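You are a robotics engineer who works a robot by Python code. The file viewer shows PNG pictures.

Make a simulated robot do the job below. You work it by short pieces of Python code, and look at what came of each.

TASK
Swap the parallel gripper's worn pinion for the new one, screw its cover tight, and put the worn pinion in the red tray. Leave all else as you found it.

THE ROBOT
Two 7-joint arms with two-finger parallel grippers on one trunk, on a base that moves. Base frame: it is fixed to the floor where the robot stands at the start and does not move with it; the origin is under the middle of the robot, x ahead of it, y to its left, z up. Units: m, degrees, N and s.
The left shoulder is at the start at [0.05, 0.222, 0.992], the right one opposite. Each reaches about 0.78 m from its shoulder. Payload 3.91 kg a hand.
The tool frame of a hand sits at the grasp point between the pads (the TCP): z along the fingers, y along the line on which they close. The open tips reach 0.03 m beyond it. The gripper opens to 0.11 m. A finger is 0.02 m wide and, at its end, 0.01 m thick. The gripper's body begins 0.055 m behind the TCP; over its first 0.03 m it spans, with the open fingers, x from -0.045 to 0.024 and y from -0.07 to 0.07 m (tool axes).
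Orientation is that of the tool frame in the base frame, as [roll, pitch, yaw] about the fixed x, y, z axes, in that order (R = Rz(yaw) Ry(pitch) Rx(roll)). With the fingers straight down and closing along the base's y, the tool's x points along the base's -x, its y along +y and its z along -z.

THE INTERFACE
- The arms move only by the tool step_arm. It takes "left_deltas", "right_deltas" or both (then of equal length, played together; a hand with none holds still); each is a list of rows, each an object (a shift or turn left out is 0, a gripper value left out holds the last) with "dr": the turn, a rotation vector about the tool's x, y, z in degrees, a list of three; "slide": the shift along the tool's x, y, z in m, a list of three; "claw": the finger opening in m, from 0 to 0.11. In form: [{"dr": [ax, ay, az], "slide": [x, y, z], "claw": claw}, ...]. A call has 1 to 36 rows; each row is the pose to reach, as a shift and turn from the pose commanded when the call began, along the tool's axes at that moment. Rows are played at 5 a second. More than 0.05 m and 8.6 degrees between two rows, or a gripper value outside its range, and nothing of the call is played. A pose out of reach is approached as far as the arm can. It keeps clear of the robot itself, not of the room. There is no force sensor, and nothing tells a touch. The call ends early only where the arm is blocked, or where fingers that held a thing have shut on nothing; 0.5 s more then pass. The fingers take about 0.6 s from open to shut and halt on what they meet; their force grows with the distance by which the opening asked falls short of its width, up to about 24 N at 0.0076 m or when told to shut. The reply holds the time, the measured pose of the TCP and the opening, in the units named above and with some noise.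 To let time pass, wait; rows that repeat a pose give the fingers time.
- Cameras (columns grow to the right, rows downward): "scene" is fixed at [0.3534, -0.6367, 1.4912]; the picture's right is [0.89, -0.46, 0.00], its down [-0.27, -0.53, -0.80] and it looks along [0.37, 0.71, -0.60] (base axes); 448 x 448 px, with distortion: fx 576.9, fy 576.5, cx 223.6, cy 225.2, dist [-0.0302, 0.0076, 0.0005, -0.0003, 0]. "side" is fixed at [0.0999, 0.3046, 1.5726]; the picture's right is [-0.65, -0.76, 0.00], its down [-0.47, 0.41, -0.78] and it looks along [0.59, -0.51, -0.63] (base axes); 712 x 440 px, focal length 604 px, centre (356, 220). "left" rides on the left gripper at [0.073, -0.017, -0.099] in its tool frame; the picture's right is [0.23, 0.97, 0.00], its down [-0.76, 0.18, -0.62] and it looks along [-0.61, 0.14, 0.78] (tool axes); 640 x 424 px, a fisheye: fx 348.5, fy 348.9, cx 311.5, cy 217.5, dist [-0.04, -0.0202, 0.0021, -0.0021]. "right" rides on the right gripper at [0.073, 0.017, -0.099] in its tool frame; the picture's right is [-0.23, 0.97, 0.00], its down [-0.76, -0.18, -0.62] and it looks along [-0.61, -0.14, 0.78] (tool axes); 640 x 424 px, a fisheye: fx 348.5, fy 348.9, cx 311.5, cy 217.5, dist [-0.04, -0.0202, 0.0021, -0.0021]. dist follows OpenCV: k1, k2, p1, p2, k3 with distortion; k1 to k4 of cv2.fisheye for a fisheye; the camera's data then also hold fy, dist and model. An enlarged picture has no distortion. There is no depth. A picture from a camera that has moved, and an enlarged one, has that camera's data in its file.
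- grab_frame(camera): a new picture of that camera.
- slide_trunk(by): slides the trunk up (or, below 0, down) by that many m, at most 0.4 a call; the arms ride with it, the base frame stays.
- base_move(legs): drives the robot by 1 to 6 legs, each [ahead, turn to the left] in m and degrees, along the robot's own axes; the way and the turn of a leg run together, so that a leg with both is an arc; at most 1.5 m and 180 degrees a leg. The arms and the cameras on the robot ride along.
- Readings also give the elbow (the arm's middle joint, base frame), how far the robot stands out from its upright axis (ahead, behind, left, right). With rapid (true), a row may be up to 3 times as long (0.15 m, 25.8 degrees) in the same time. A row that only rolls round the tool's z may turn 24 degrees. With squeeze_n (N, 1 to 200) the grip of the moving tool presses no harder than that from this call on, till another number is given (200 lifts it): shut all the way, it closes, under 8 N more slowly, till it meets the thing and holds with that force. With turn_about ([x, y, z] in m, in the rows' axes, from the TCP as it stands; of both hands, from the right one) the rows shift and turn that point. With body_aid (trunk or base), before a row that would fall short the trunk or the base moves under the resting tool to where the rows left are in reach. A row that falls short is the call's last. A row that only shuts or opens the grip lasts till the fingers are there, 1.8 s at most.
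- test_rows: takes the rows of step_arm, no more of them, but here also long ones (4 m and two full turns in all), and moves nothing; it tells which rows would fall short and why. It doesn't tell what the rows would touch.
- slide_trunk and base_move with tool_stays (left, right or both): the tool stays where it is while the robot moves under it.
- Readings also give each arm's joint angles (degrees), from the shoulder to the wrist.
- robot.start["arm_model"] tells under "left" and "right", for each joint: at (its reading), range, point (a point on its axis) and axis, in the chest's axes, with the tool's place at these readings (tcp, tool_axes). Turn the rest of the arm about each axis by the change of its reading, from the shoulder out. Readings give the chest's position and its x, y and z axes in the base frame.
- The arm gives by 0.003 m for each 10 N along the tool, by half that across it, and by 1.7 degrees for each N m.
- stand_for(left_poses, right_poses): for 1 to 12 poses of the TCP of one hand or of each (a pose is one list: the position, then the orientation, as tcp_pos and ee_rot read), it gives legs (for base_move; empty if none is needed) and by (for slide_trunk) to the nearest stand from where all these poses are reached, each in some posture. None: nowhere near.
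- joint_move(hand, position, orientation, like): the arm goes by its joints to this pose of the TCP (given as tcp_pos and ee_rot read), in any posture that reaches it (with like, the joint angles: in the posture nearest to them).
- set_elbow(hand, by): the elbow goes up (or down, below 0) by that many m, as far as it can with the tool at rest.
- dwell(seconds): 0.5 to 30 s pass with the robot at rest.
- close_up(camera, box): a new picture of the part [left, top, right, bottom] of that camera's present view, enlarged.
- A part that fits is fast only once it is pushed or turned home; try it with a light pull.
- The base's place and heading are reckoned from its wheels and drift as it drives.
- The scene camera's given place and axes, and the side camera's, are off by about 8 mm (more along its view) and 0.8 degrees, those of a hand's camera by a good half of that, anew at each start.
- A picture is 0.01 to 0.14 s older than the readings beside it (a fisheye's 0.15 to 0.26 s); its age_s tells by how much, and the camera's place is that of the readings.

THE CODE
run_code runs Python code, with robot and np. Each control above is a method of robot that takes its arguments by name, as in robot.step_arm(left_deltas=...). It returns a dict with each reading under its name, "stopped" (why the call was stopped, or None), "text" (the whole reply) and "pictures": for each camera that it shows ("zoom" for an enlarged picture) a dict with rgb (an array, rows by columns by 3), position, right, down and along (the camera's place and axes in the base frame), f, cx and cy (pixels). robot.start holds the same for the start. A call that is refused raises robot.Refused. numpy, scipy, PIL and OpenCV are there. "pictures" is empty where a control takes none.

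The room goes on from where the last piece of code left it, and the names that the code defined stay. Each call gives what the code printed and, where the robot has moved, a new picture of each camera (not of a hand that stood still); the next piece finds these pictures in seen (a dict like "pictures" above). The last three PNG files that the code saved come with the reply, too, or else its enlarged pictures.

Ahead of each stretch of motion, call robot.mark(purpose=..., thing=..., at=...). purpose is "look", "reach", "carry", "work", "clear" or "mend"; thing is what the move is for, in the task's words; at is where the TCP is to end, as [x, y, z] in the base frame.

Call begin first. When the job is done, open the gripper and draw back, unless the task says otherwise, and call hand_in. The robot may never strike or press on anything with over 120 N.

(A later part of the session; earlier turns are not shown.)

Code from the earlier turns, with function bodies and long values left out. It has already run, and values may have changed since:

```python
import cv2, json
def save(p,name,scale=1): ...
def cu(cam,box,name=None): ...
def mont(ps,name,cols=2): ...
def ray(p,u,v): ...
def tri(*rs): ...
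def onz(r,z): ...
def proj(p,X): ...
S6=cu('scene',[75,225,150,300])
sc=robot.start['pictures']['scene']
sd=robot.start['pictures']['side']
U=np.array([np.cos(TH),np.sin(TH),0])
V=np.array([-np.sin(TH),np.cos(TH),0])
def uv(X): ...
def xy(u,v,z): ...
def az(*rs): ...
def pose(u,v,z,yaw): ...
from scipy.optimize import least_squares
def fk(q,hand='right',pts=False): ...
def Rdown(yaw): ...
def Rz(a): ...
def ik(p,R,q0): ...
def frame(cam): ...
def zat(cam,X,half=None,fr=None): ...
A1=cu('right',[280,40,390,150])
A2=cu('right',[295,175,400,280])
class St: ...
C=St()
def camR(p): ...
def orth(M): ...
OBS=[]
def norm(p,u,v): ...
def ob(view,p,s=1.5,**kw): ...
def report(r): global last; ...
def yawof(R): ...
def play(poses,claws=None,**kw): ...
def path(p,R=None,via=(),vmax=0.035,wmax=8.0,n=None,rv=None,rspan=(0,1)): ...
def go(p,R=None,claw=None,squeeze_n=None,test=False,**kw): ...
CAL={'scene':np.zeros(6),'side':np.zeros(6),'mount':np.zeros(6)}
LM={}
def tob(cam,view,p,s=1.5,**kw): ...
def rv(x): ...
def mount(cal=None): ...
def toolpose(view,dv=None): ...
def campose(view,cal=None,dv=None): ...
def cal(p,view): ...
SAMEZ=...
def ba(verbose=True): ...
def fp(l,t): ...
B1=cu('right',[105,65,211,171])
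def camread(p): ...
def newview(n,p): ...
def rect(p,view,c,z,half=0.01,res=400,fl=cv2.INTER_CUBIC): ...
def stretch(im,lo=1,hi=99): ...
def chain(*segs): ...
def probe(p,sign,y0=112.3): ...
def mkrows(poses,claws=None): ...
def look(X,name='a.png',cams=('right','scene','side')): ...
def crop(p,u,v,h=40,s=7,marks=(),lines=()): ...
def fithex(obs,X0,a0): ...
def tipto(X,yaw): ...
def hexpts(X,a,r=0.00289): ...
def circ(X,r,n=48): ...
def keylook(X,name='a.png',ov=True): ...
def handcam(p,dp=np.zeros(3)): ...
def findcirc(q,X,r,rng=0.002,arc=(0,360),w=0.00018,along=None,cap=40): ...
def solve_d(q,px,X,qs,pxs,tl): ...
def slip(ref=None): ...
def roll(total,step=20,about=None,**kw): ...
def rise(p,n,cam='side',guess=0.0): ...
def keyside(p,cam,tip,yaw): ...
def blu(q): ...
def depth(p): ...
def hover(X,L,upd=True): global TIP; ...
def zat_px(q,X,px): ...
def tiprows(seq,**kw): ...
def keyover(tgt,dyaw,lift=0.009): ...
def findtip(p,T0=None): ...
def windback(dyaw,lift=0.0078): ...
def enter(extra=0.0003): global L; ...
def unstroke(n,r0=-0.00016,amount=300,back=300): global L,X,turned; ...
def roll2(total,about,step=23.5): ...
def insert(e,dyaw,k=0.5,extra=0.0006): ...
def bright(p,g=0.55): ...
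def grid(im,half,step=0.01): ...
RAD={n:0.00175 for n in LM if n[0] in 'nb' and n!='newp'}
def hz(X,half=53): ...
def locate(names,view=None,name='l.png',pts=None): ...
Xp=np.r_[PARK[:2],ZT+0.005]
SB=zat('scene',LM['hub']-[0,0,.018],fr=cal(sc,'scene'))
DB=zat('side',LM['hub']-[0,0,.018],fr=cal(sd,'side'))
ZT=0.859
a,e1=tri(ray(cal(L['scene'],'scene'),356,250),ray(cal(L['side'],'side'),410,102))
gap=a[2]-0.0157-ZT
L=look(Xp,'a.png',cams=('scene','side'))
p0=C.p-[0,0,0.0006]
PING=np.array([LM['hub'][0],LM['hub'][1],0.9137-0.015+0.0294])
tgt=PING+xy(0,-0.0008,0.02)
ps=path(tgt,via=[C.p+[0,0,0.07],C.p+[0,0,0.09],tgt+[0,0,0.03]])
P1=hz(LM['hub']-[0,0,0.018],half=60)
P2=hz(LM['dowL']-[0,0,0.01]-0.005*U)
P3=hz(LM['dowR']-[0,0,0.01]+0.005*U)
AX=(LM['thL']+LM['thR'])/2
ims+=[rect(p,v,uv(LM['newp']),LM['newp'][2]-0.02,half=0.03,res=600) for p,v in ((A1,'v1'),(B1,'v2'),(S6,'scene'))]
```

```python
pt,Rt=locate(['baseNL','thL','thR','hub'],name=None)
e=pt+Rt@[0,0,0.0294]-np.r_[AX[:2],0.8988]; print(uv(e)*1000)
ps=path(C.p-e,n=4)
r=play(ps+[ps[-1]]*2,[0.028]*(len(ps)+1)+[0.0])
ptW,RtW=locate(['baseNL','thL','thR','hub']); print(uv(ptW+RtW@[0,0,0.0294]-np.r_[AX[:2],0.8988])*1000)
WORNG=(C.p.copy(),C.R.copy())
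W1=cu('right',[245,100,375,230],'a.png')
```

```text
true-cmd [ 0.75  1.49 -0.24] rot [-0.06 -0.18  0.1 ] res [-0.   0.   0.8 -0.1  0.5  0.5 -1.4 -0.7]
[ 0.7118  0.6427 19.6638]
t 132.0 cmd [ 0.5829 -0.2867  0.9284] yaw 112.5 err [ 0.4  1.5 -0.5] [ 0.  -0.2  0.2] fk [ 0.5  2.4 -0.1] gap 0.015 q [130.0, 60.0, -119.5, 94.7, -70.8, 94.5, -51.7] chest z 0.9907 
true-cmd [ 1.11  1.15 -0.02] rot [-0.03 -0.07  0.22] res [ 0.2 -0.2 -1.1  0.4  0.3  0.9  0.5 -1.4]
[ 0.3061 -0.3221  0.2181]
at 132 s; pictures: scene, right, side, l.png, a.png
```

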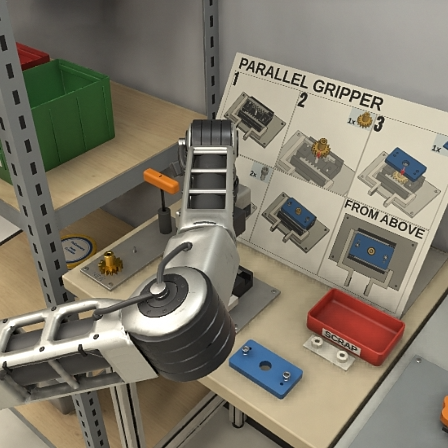

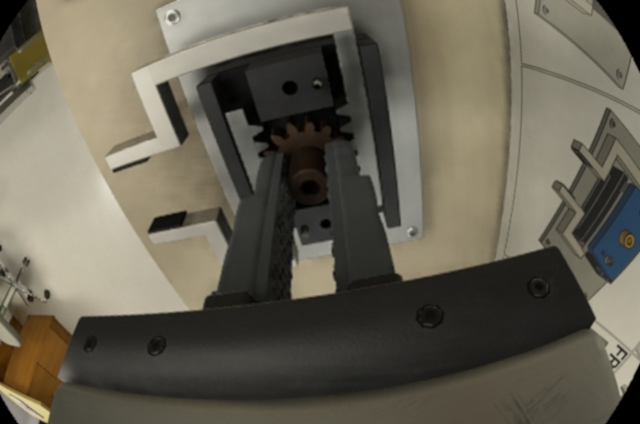

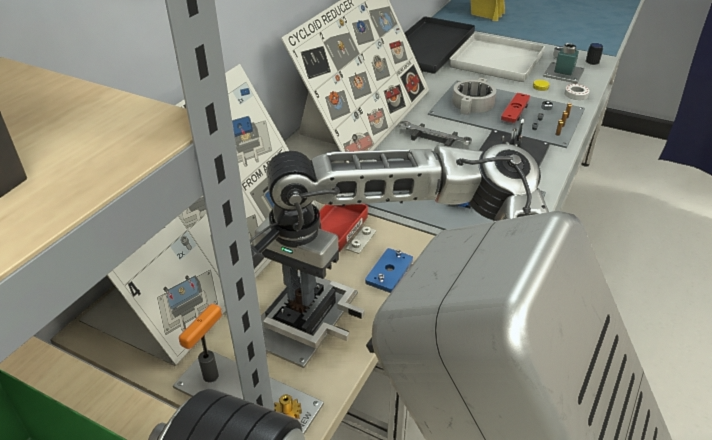

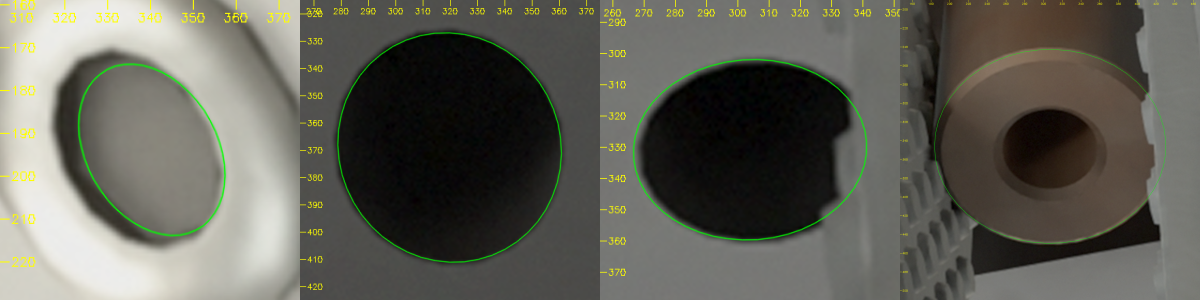

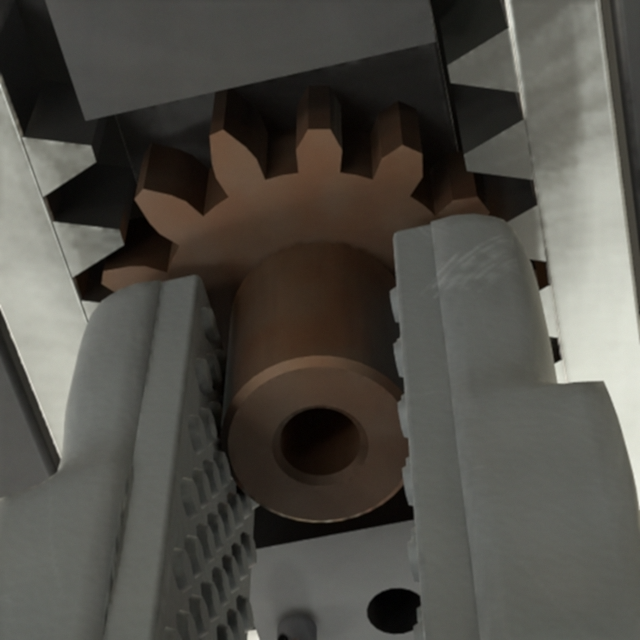

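```python
WP=xy(0.586,-0.408,0.9037)
robot.mark(purpose="carry",thing="worn pinion off its shaft to the bench",at=[float(x) for x in WP])
p0=C.p+xy(-.0002,0,0)
r=play([(p0+[0,0,z],C.R) for z in (0.001,0.004,0.008,0.013,0.019,0.026,0.032,0.034)])
L=look(LM['hub'],None,cams=('side',)); W2=cu('right',[245,70,385,230]); mont([W2,L['side']],'a.png')
```

```text
t 134.1 cmd [ 0.5827 -0.2867  0.9624] yaw 112.5 err [ 0.3 -0.8 -0.2] [-0.1 -0.2  0.2] fk [0.2 1.9 0.1] gap 0.015 q [132.3, 58.4, -117.3, 91.5, -68.9, 99.2, -52.5] chest z 0.9907
at 134 s; pictures: scene, right, side, a.png
```

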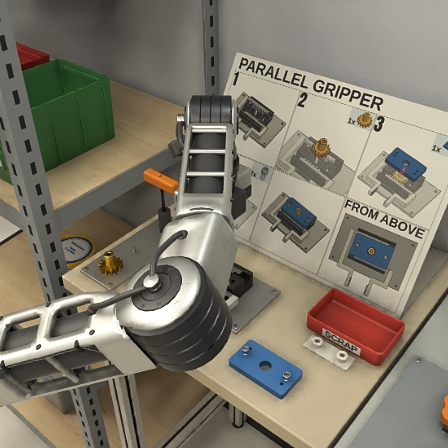

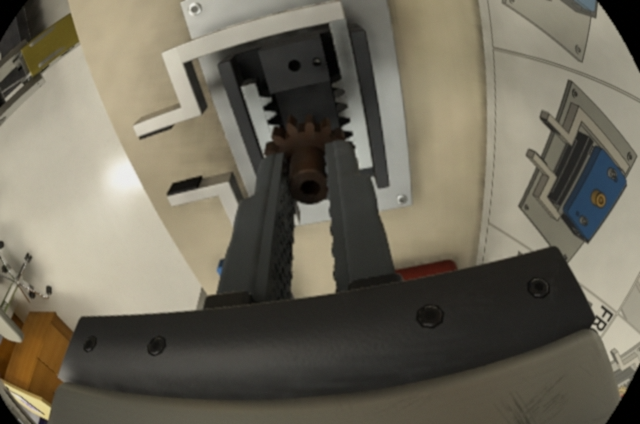

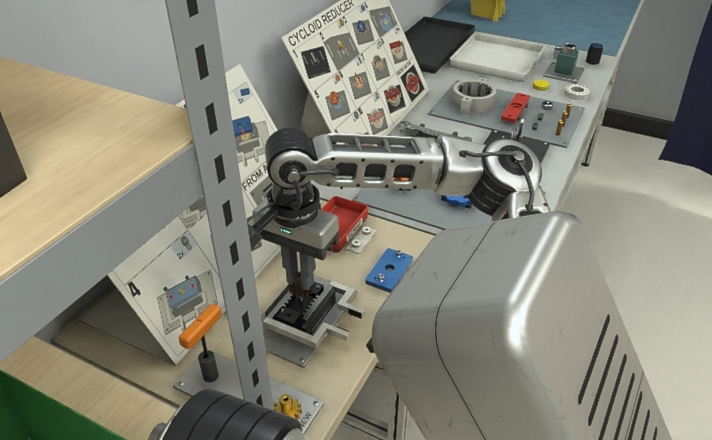

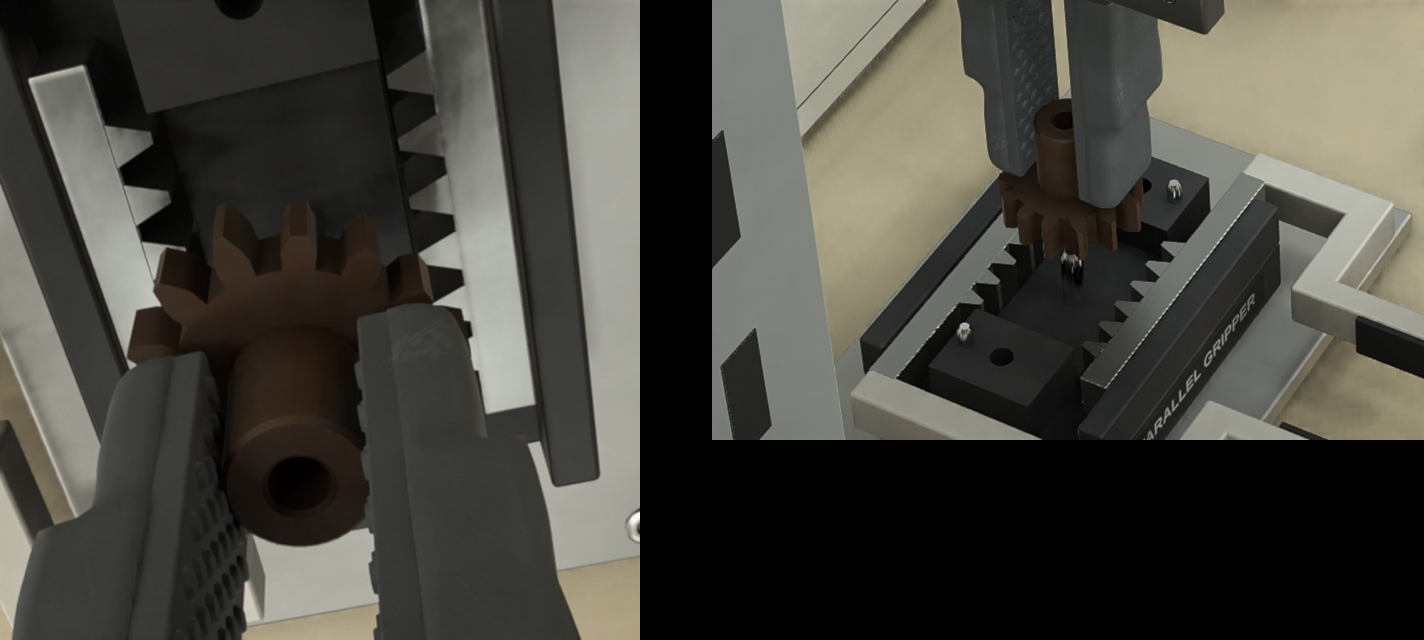

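```python
ps=path(WP+[0,0,0.004],via=[np.r_[WP[:2],C.p[2]+0.004],np.r_[WP[:2],C.p[2]+0.004]],vmax=0.028)
print([uv(p).round(3) for p,_ in ps])
r=play(ps+[(WP+[0,0,0.0015],C.R),(WP,C.R)])
Xw=np.r_[WP[:2],ZT+0.015]
L=look(Xw,'a.png',cams=('scene','side'))
SC_=zat('scene',LM['hub']-[0,0,.018],fr=cal(sc,'scene')); DC=zat('side',LM['hub']-[0,0,.018],fr=cal(sd,'side')); mont([SC_,DC],'b.png')
```

```text
[array([ 0.583, -0.295,  0.963]), array([ 0.584, -0.317,  0.963]), array([ 0.584, -0.343,  0.964]), array([ 0.585, -0.368,  0.963]), array([ 0.586, -0.393,  0.958]), array([ 0.586, -0.407,  0.938]), array([ 0.586, -0.408,  0.916]), array([ 0.586, -0.408,  0.908])]
t 136.3 cmd [ 0.586  -0.408   0.9037] yaw 112.5 err [ 1.6  0.4 -1. ] [-0.1 -0.2  0.2] fk [1.2 1.3 0.1] gap 0.015 q [129.6, 71.9, -121.3, 85.6, -79.1, 97.4, -70.9] chest z 0.9907
at 136 s; pictures: scene, right, side, a.png, b.png
```

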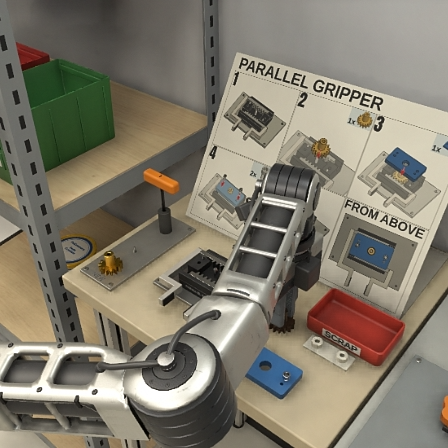

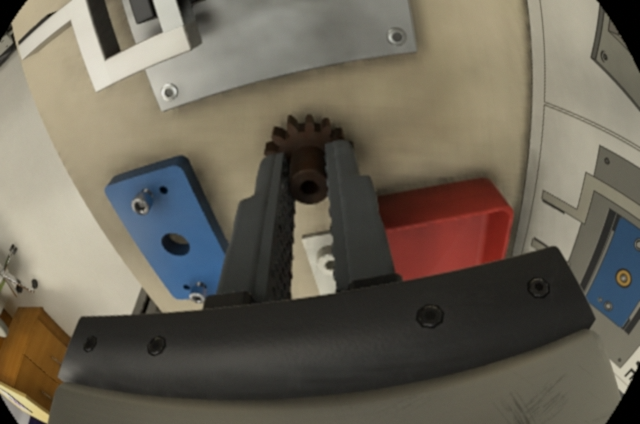

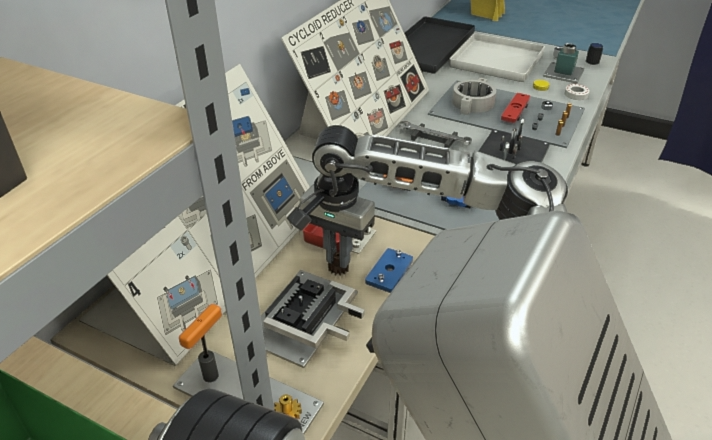

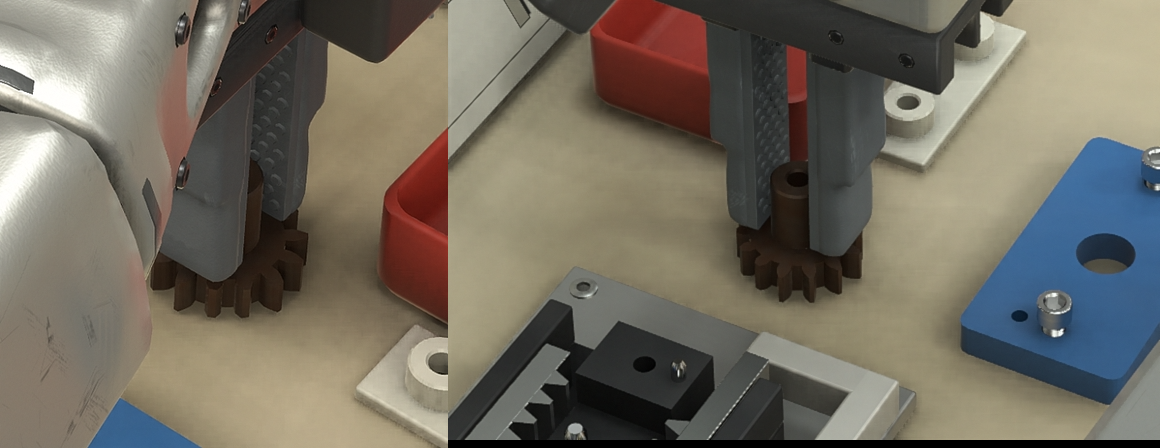

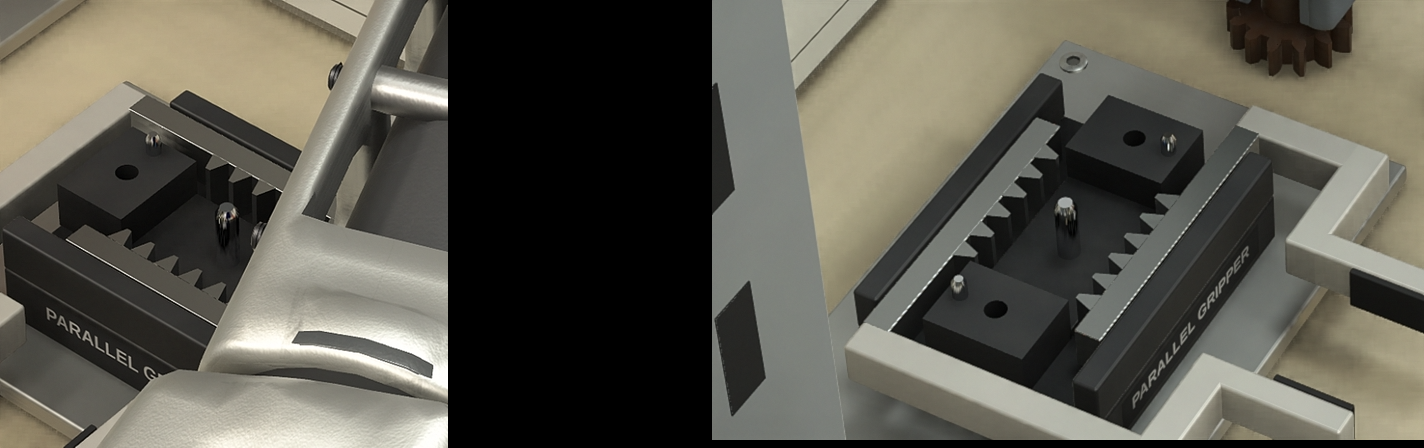

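```python
SH,e1=tri(ray(cal(SC_,'scene'),227,206),ray(cal(DC,'side'),353,203)); print('shaft top',uv(SH)*1000,e1)
q=cal(sc,'scene')
for px in ((54,211),(207,129)):
    o,d=ray(q,*px); print('mid shelf edge',uv(o+d*(-0.036-o@V)/(d@V)))
for px in ((545,20),(543,130)):
    o,d=ray(cal(A2,'v1'),*px); print('table edge',uv(onz((o,d),ZT)))
Xp_,e=az(ray(cal(sd,'side'),222,220),ray(q,58,300)); print('post',uv(Xp_))
WORNPARK=(C.p.copy(),C.R.copy())
YN=112.5-360/14
NEWG=np.r_[LM['newp'][:2],LM['newp'][2]-0.0148+0.0294]
tgt=NEWG+xy(-.0005,-.001,0.021)
ps=path(tgt,Rdown(YN),via=[C.p+[0,0,0.07],C.p+xy(-.01,0.02,0.09),xy(0.49,-0.27,0.96),tgt+[0,0,0.04]],rspan=(0.45,0.95))
for p,R in ps: print('tips',uv(p+R@[0,0,0.03]).round(3),'cam low',uv(p+R@[0.085,0.02,-0.078]).round(3),'cam out',uv(p+R@[0.12,0.028,-0.1]).round(3),'rail+',uv(p+R@[0.024,0.07,-0.055]).round(3),'rail-',uv(p+R@[0.024,-0.07,-0.055]).round(3))
print(robot.test_rows(right_deltas=mkrows(ps))['text'])
```

```text
shaft top [ 583.8816 -285.2384  901.9761] 0.0002351967771150122
mid shelf edge [ 0.4809 -0.036   0.9521]
mid shelf edge [ 0.8466 -0.036   0.9489]
table edge [ 0.6191 -0.072   0.859 ]
table edge [ 0.6446 -0.0709  0.859 ]
post [ 0.4589 -0.0188  0.    ]
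tips [ 0.586 -0.408  0.88 ] cam low [ 0.605 -0.323  0.988] cam out [ 0.613 -0.288  1.01 ] rail+ [ 0.656 -0.383  0.965] rail- [ 0.516 -0.385  0.965]
tips [ 0.585 -0.406  0.899] cam low [ 0.604 -0.321  1.007] cam out [ 0.612 -0.286  1.029] rail+ [ 0.655 -0.382  0.984] rail- [ 0.515 -0.383  0.984]
tips [ 0.577 -0.393  0.926] cam low [ 0.597 -0.308  1.034] cam out [ 0.604 -0.273  1.056] rail+ [ 0.647 -0.368  1.011] rail- [ 0.507 -0.37   1.011]
tips [ 0.563 -0.366  0.939] cam low [ 0.582 -0.28   1.047] cam out [ 0.59  -0.245  1.069] rail+ [ 0.633 -0.341  1.024] rail- [ 0.493 -0.342  1.024]
tips [ 0.549 -0.335  0.942] cam low [ 0.569 -0.25   1.05 ] cam out [ 0.576 -0.215  1.072] rail+ [ 0.619 -0.311  1.027] rail- [ 0.479 -0.312  1.027]
tips [ 0.537 -0.304  0.942] cam low [ 0.557 -0.219  1.05 ] cam out [ 0.564 -0.184  1.072] rail+ [ 0.607 -0.279  1.027] rail- [ 0.467 -0.28   1.027]
tips [ 0.527 -0.272  0.94 ] cam low [ 0.554 -0.189  1.048] cam out [ 0.564 -0.155  1.07 ] rail+ [ 0.599 -0.254  1.025] rail- [ 0.459 -0.242  1.025]
tips [ 0.518 -0.24   0.937] cam low [ 0.552 -0.159  1.045] cam out [ 0.566 -0.126  1.067] rail+ [ 0.591 -0.227  1.022] rail- [ 0.453 -0.204  1.022]
tips [ 0.512 -0.207  0.932] cam low [ 0.552 -0.129  1.04 ] cam out [ 0.569 -0.098  1.062] rail+ [ 0.586 -0.201  1.017] rail- [ 0.45  -0.166  1.017]
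tips [ 0.507 -0.174  0.927] cam low [ 0.555 -0.1    1.035] cam out [ 0.574 -0.07   1.057] rail+ [ 0.581 -0.175  1.012] rail- [ 0.449 -0.128  1.012]
tips [ 0.506 -0.144  0.918] cam low [ 0.559 -0.074  1.026] cam out [ 0.58  -0.046  1.048] rail+ [ 0.58  -0.15   1.003] rail- [ 0.452 -0.094  1.003]
tips [ 0.506 -0.129  0.907] cam low [ 0.561 -0.06   1.015] cam out [ 0.583 -0.032  1.037] rail+ [ 0.58  -0.137  0.992] rail- [ 0.453 -0.077  0.992]
tips [ 0.507 -0.127  0.901] cam low [ 0.561 -0.059  1.009] cam out [ 0.583 -0.031  1.031] rail+ [ 0.58  -0.135  0.986] rail- [ 0.454 -0.076  0.986]
every row is in reach
at 136 s; pictures: scene, side
```

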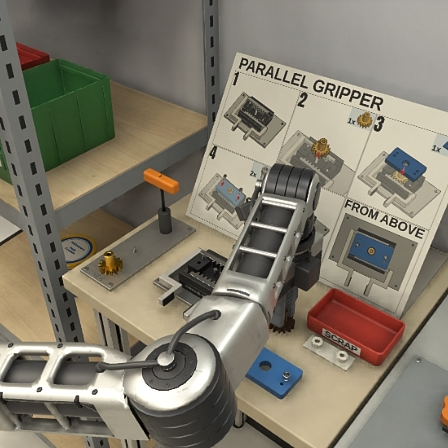

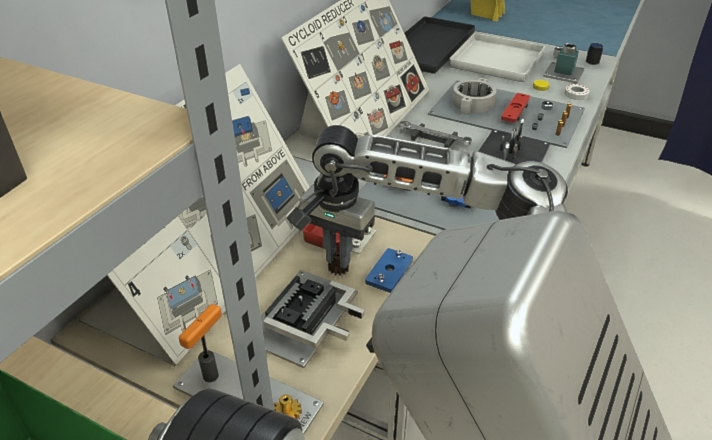

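```python
robot.mark(purpose="clear",thing="worn pinion",at=[float(x) for x in C.p+[0,0,0.03]])
r=play([(C.p,C.R)],[0.036])
robot.mark(purpose="reach",thing="new pinion",at=[float(x) for x in NEWG])
r=play(ps+[ps[-1]])
pt,Rt=locate(['nNL','nNR','newp'])
e=pt+Rt@[0,0,0.0294]-(LM['newp']-[0,0,0.0148]); print(uv(e)*1000)
Q1=hz(LM['newp']-[0,0,0.018],half=60); save(Q1,'a.png')
```

```text
t 136.8 cmd [ 0.586  -0.408   0.9037] yaw 112.5 err [ 1.7  0.4 -1.1] [-0.1 -0.2  0.2] fk [ 0.9  1.3 -0.5] gap 0.0361 q [129.5, 71.9, -121.3, 85.6, -79.1, 97.4, -70.9] chest z 0.9907 
t 139.9 cmd [ 0.5066 -0.1272  0.9305] yaw 86.8 err [-0.2  0.9  0.1] [0.   0.   0.11] fk [-0.   2.3 -0.4] gap 0.0361 q [132.4, 43.1, -116.5, 111.3, -60.6, 84.1, 3.1] chest z 0.9914 
true-cmd [0.34 0.47 0.73] rot [0.06 0.03 0.1 ] res [ 0.1 -0.2  0.   0.7 -0.1 -0.5]
[-0.1802 -0.4996 21.7254]
at 140 s; pictures: scene, right, side, l.png, a.png
```

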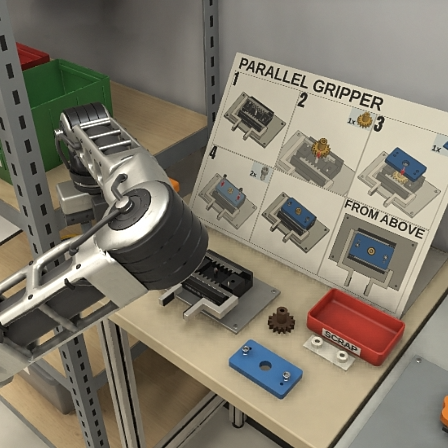

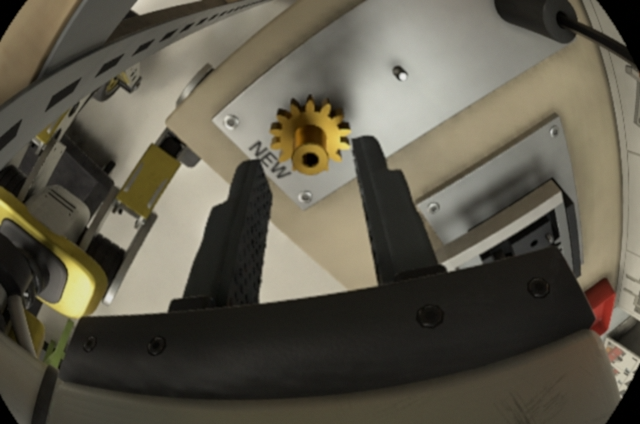

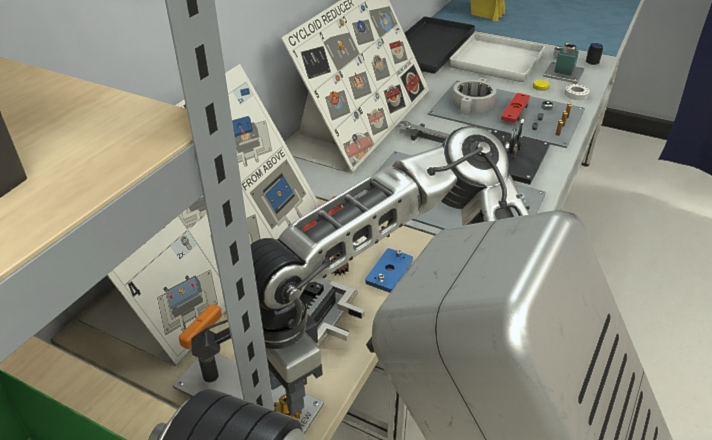

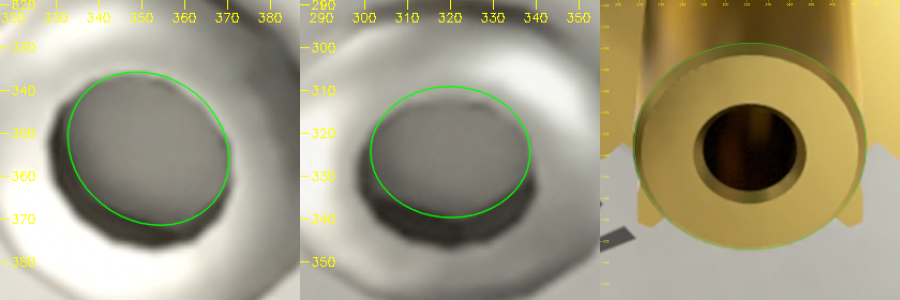

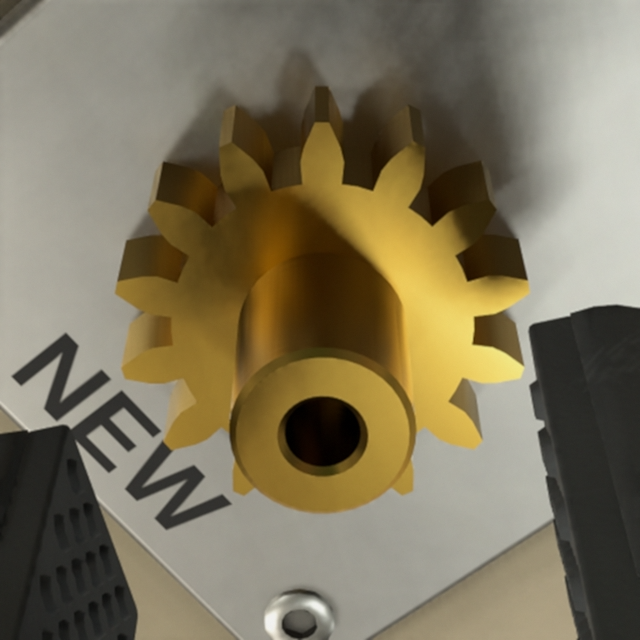

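```python
ps=path(C.p-e*[0.8,0.8,1],n=4)
r=play(ps+[ps[-1]]*2,[0.026]*(len(ps)+1)+[0.0])
ptN,RtN=locate(['nNL','newp'],name=None); eN=ptN+RtN@[0,0,0.0294]-(LM['newp']-[0,0,0.0148]); print(uv(eN)*1000)
Q2=cu('right',[245,100,375,230]); mont([Q2,W1],'a.png')
```

```text
t 141.5 cmd [ 0.5068 -0.1268  0.9088] yaw 86.8 err [1.2 0.5 0. ] [0.   0.   0.21] fk [0.1 2.5 0.2] gap 0.0144 q [130.2, 43.3, -117.5, 112.9, -63.1, 81.6, 4.1] chest z 0.9914 
true-cmd [0.81 0.63 1.07] rot [-0.04  0.04  0.26] res [-1.4  1.5  1.5 -1.6]
[0.4348 0.007  0.34  ]
at 142 s; pictures: scene, right, side, a.png
```

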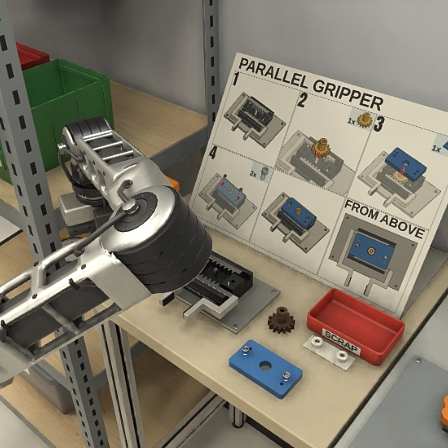

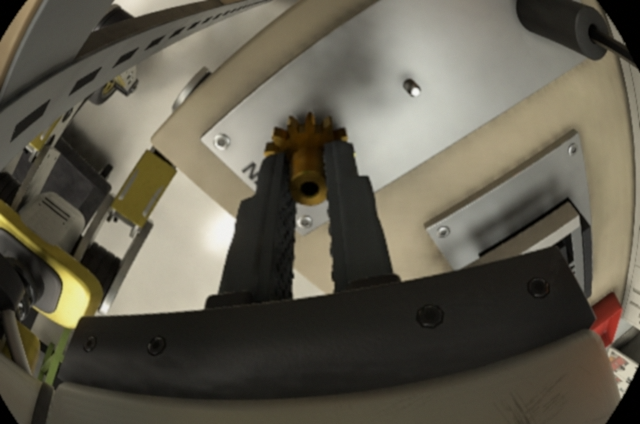

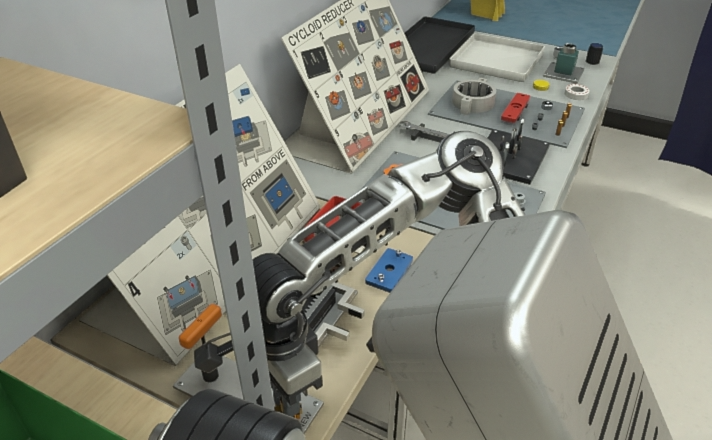

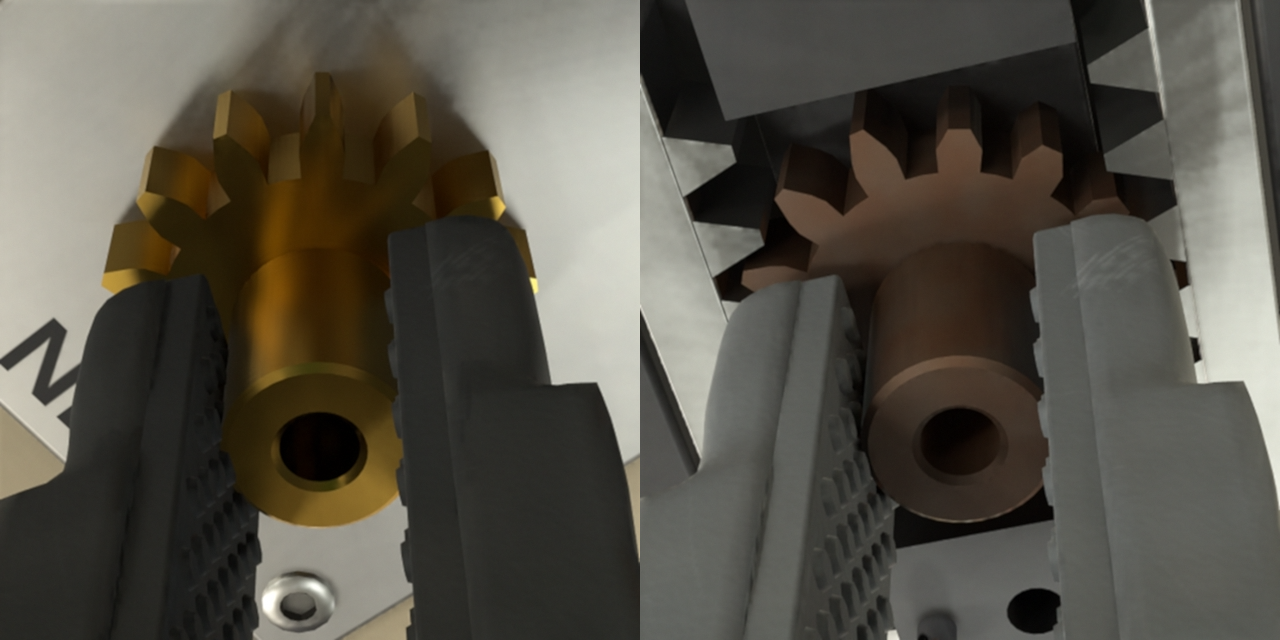

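```python
robot.mark(purpose="carry",thing="new pinion onto the gripper's shaft",at=[float(x) for x in WORNG[0]])
p1=C.p+xy(-.0003,0,0)
up=[(p1+[0,0,z],C.R) for z in (0.002,0.006,0.012,0.02)]
tgt=WORNG[0]+xy(0,0.0003,0.0215)
p0=C.p.copy(); C.p=up[-1][0]; ps=path(tgt,Rdown(112.5),via=[C.p+[0,0,0.04],C.p+xy(0,-0.06,0.045),tgt+[0,0,0.025]],vmax=0.03); C.p=p0
print([uv(p).round(3) for p,_ in ps])
r=play(up+ps+[ps[-1]])
pt,Rt=locate(['baseNL','baseFR','thL'])
Q3=cu('right',[245,85,375,215]); L=look(AX+[0,0,.01],None,cams=('side','scene')); mont([Q3,L['side'],L['scene']],'a.png',3)
```

```text
[array([ 0.507, -0.128,  0.937]), array([ 0.509, -0.142,  0.954]), array([ 0.517, -0.167,  0.964]), array([ 0.527, -0.192,  0.968]), array([ 0.54 , -0.218,  0.969]), array([ 0.554, -0.242,  0.968]), array([ 0.568, -0.266,  0.965]), array([ 0.581, -0.283,  0.956]), array([ 0.583, -0.286,  0.95 ])]
t 144.6 cmd [ 0.5829 -0.2864  0.9499] yaw 112.5 err [ 2.4 -0.  -0.1] [-0.  0.  0.] fk [ 2.5  0.9 -1.2] gap 0.0144 q [131.2, 58.8, -118.0, 92.5, -69.6, 97.5, -52.1] chest z 0.9902 
true-cmd [ 1.25  0.88 -0.22] rot [-0.18  0.02  0.02] res [ 0.   0.  -0.1  0.1  0.1 -0.2]
at 145 s; pictures: scene, right, side, l.png
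```

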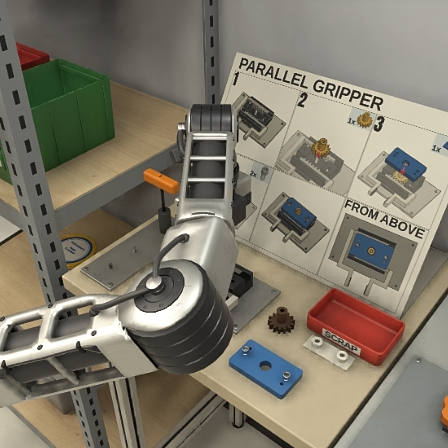

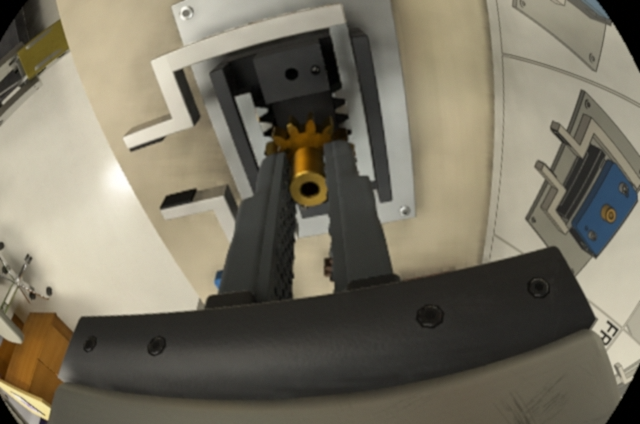

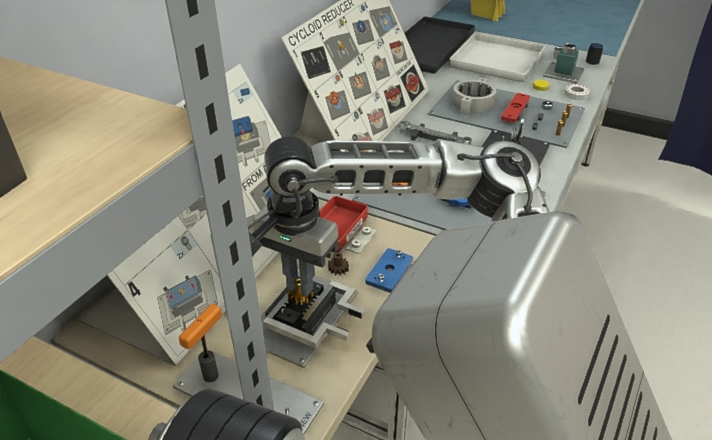

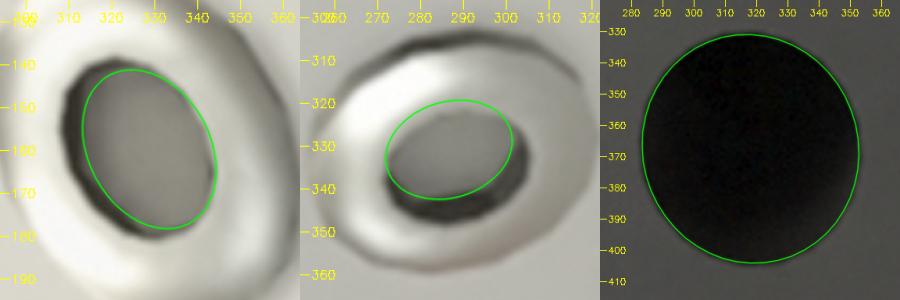

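```python
def overlay(p,lines,s=1.5,marks=()):
    im=cv2.warpAffine(np.asarray(p['rgb']).astype(np.uint8),np.array([[s,0,0],[0,s,0]],float),(int(p['rgb'].shape[1]*s),int(p['rgb'].shape[0]*s)),flags=cv2.INTER_CUBIC)
    for l in lines: cv2.polylines(im,[np.round(np.array(l)*s*4).astype(np.int32)],False,(0,255,0),1,cv2.LINE_AA,2)
    return im
def pinmodel(c,R,rt=0.0198):
    """c: centre of the gear's top face; R: columns = tooth direction, -, up"""
    ls=[circ(np.array([0,0,0.02]),0.0039),circ(np.array([0,0,0.0194]),0.008)]
    for k in range(14):
        a=2*np.pi*k/14; w=0.0006/rt
        ls.append(np.array([[rt*np.cos(a+s*w),rt*np.sin(a+s*w),z] for s,z in ((-1,0),(1,0),(1,-.01),(-1,-.01),(-1,0))]))
    return [c+l@R.T for l in ls]
cT=RtN.T@(LM['newp']-[0,0,0.02]-ptN); RT=RtN.T@Rz(22.5); print(cT*1000)
qt=cal(Q3,'tool'); qs=cal(L['side'],'side')
a=overlay(Q3,[proj(qt,l) for l in pinmodel(cT,RT)],1.5)
b=crop(L['side'],*proj(qs,pt+Rt@cT)[0],96,5,lines=[proj(qs,l) for l in pinmodel(pt+Rt@cT,Rt@RT)])
mont([a,b],'a.png')
```

```text
[-0.1844 -0.3893 34.9403]
at 145 s; pictures: a.png
```

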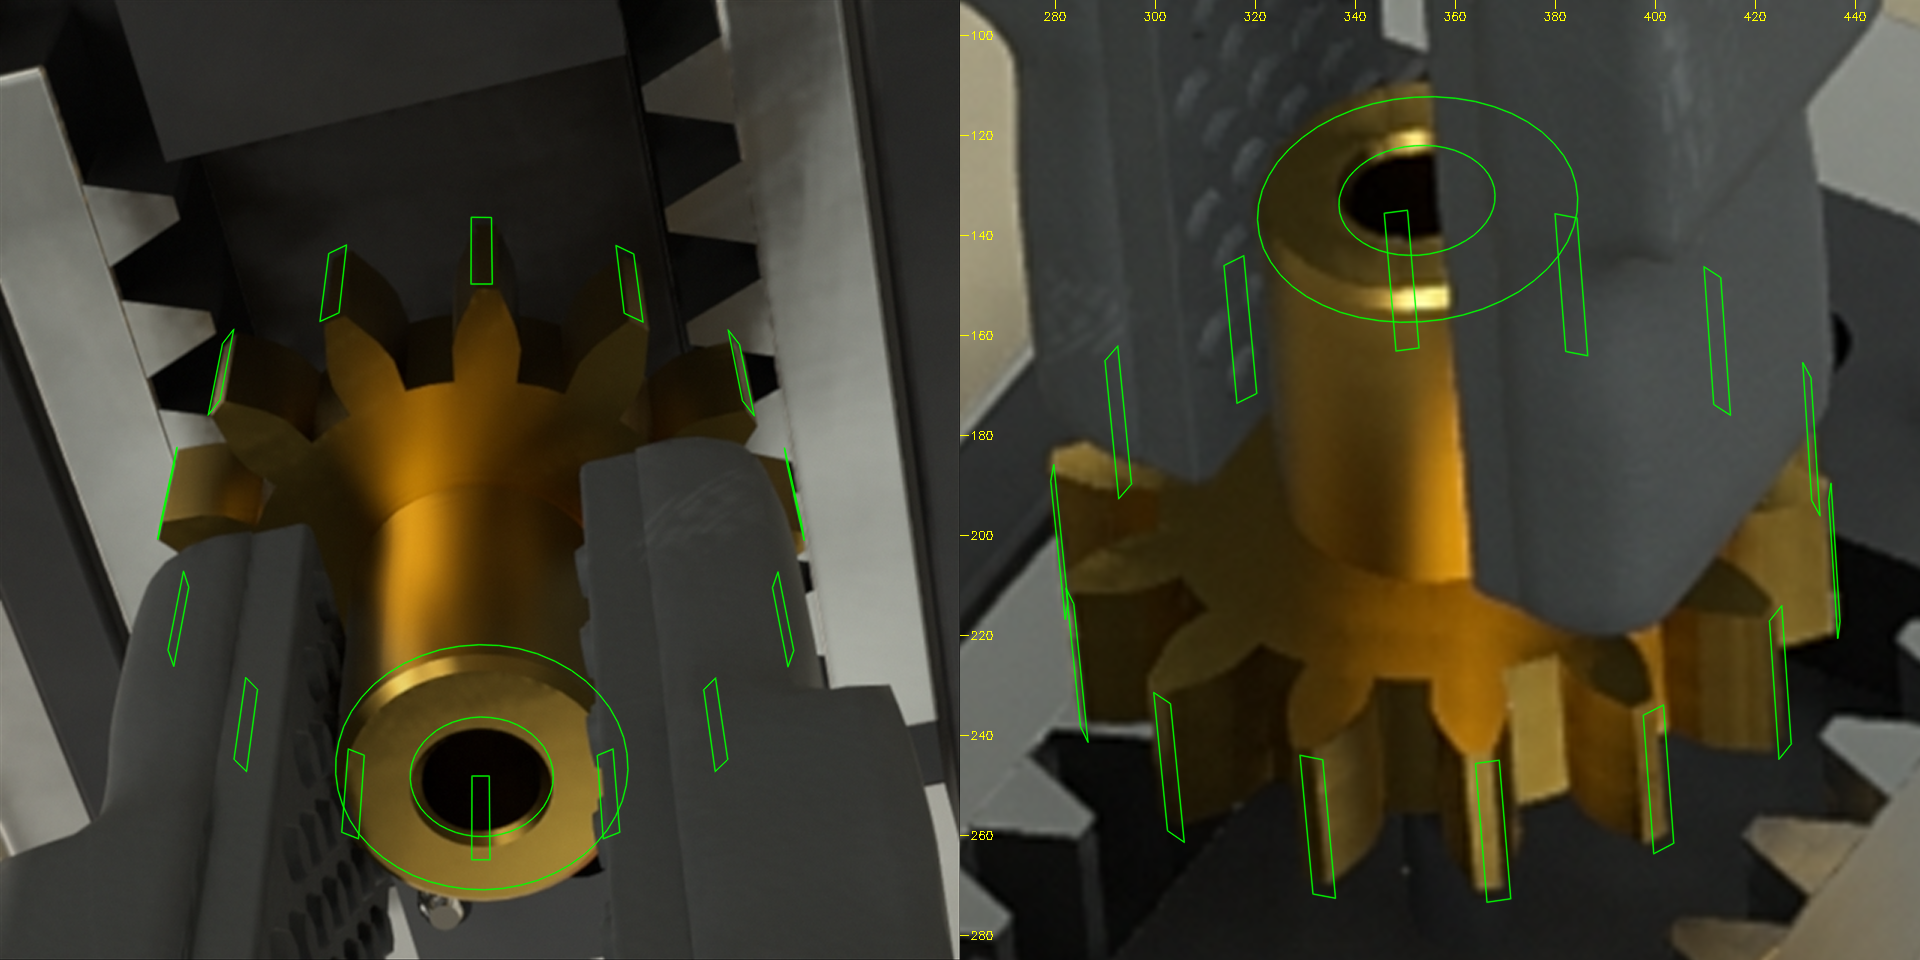

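```python
def tips(c,R,z=0,rt=0.0197):
    a=2*np.pi*np.arange(14)/14; return c+np.stack([rt*np.cos(a),rt*np.sin(a),0*a+z],1)@R.T
hp=[(324.7,193.3),(224,213.3),(426,218),(146.7,273.3),(500.7,279.3)]; sp=[((365.6,243),0),((330,241.5),0),((299.8,229.5),0),((366.7,270.8),-.01)]
hi=[np.linalg.norm(proj(qt,tips(cT,RT))-p,axis=1).argmin() for p in hp]
si=[np.linalg.norm(proj(qs,tips(pt+Rt@cT,Rt@RT,z))-p,axis=1).argmin() for p,z in sp]
def f(x):
    c=cT+x[:3]; R=rv(x[3:6])@RT; r=[]
    for i,p in zip(hi,hp): r+=list((proj(qt,tips(c,R,0,x[6])[i])[0]-p)/1.2)
    r+=list((proj(qt,c+R@[0,0,.02])[0]-(321.3,524.7))/1.2)
    for i,(p,z) in zip(si,sp): r+=list((proj(qs,tips(pt+Rt@c,Rt@R,z,x[6])[i])[0]-p)/1.0)
    r+=list((proj(qs,pt+Rt@(c+R@[0,0,.02]))[0]-(352,130))/1.0)
    return np.r_[r,np.degrees(x[3:5])/0.5]
s=least_squares(f,np.r_[np.zeros(6),0.0197],x_scale=0.001); print(s.x[:3]*1000,np.degrees(s.x[3:6]),s.x[6],s.fun.round(1))
cT2=cT+s.x[:3]; RT2=rv(s.x[3:6])@RT
def pinstate(pt,Rt):
    R=Rt@RT2; b=pt+Rt@cT2+R@[0,0,-.01]; ph=(yawof(R)-22.55+180/14)%(360/14)-180/14
    print('bore bottom - axis',(uv(b-np.r_[SH[:2],0.8835])*1000).round(2),'phase',round(ph,2),'tilt',np.degrees(uv(R[:,2]))[:2].round(2)); return b-np.r_[SH[:2],0.8835],ph
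e,ph=pinstate(pt,Rt)
mont([grid(rect(p,v,uv(AX),0.8935,half=0.03,res=600),0.03) for p,v in ((DB,'side'),(DC,'side'))],'a.png')
```

```text
[-0.0005  0.0771 -0.742 ] [-0.1427  0.1549  0.9022] 0.019674130280209944 [ 0.6  0.5 -0.3  0.9 -0.  -0.1 -0.9 -0.1  0.5 -0.1  0.  -0.8 -1.  -0.1 -0.3  0.1  0.5 -0.2  0.1 -0.1  0.1  0.6 -0.3  0.3]
bore bottom - axis [ 0.   -0.59 22.02] phase -1.19 tilt [-0.14 -0.03]
at 145 s; pictures: a.png
```

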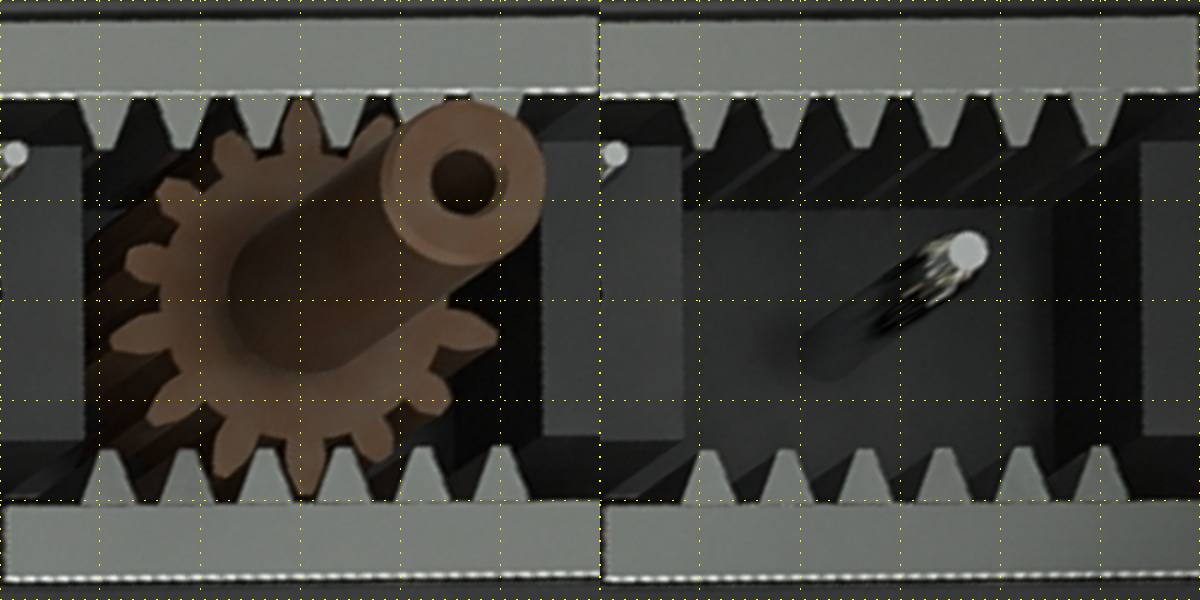

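```python
p1=C.p+xy(0,0.0005,0); R1=Rz(1.1)@C.R
r=play([(p1-[0,0,z],R1) for z in (0.001,0.003,0.005,0.0075,0.0098,0.0106,0.0106)])
pt,Rt=locate(['baseNL','baseFR','thL'],name=None); e,ph=pinstate(pt,Rt)
def pinlook():
    Q3=cu('right',[245,85,375,215]); L=look(AX+[0,0,.005],None,cams=('side',)); qt=cal(Q3,'tool'); qs=cal(L['side'],'side')
    a=overlay(bright(Q3,0.75),[proj(qt,l) for l in pinmodel(cT2,RT2,0.0197)],1.5)
    b=crop(bright(L['side'],0.75),*proj(qs,pt+Rt@cT2)[0],96,5,lines=[proj(qs,l) for l in pinmodel(pt+Rt@cT2,Rt@RT2,0.0197)[:2]])
    mont([a,b],'a.png')
pinlook()
```

```text
t 146.2 cmd [ 0.5829 -0.2859  0.9393] yaw 113.6 err [1.2 0.9 0.2] [-0.1 -0.  -0.2] fk [ 2.2  1.4 -0.2] gap 0.0144 q [130.2, 59.4, -118.0, 93.7, -70.4, 96.3, -52.6] chest z 0.9902 
true-cmd [0.97 1.08 0.05] rot [-0.15 -0.05 -0.18] res [ 0.6  0.1  0.2  0.6 -0.7 -0.8]
bore bottom - axis [-0.22  0.14 11.69] phase -0.29 tilt [-0.21 -0.07]
at 146 s; pictures: scene, right, side, a.png
```

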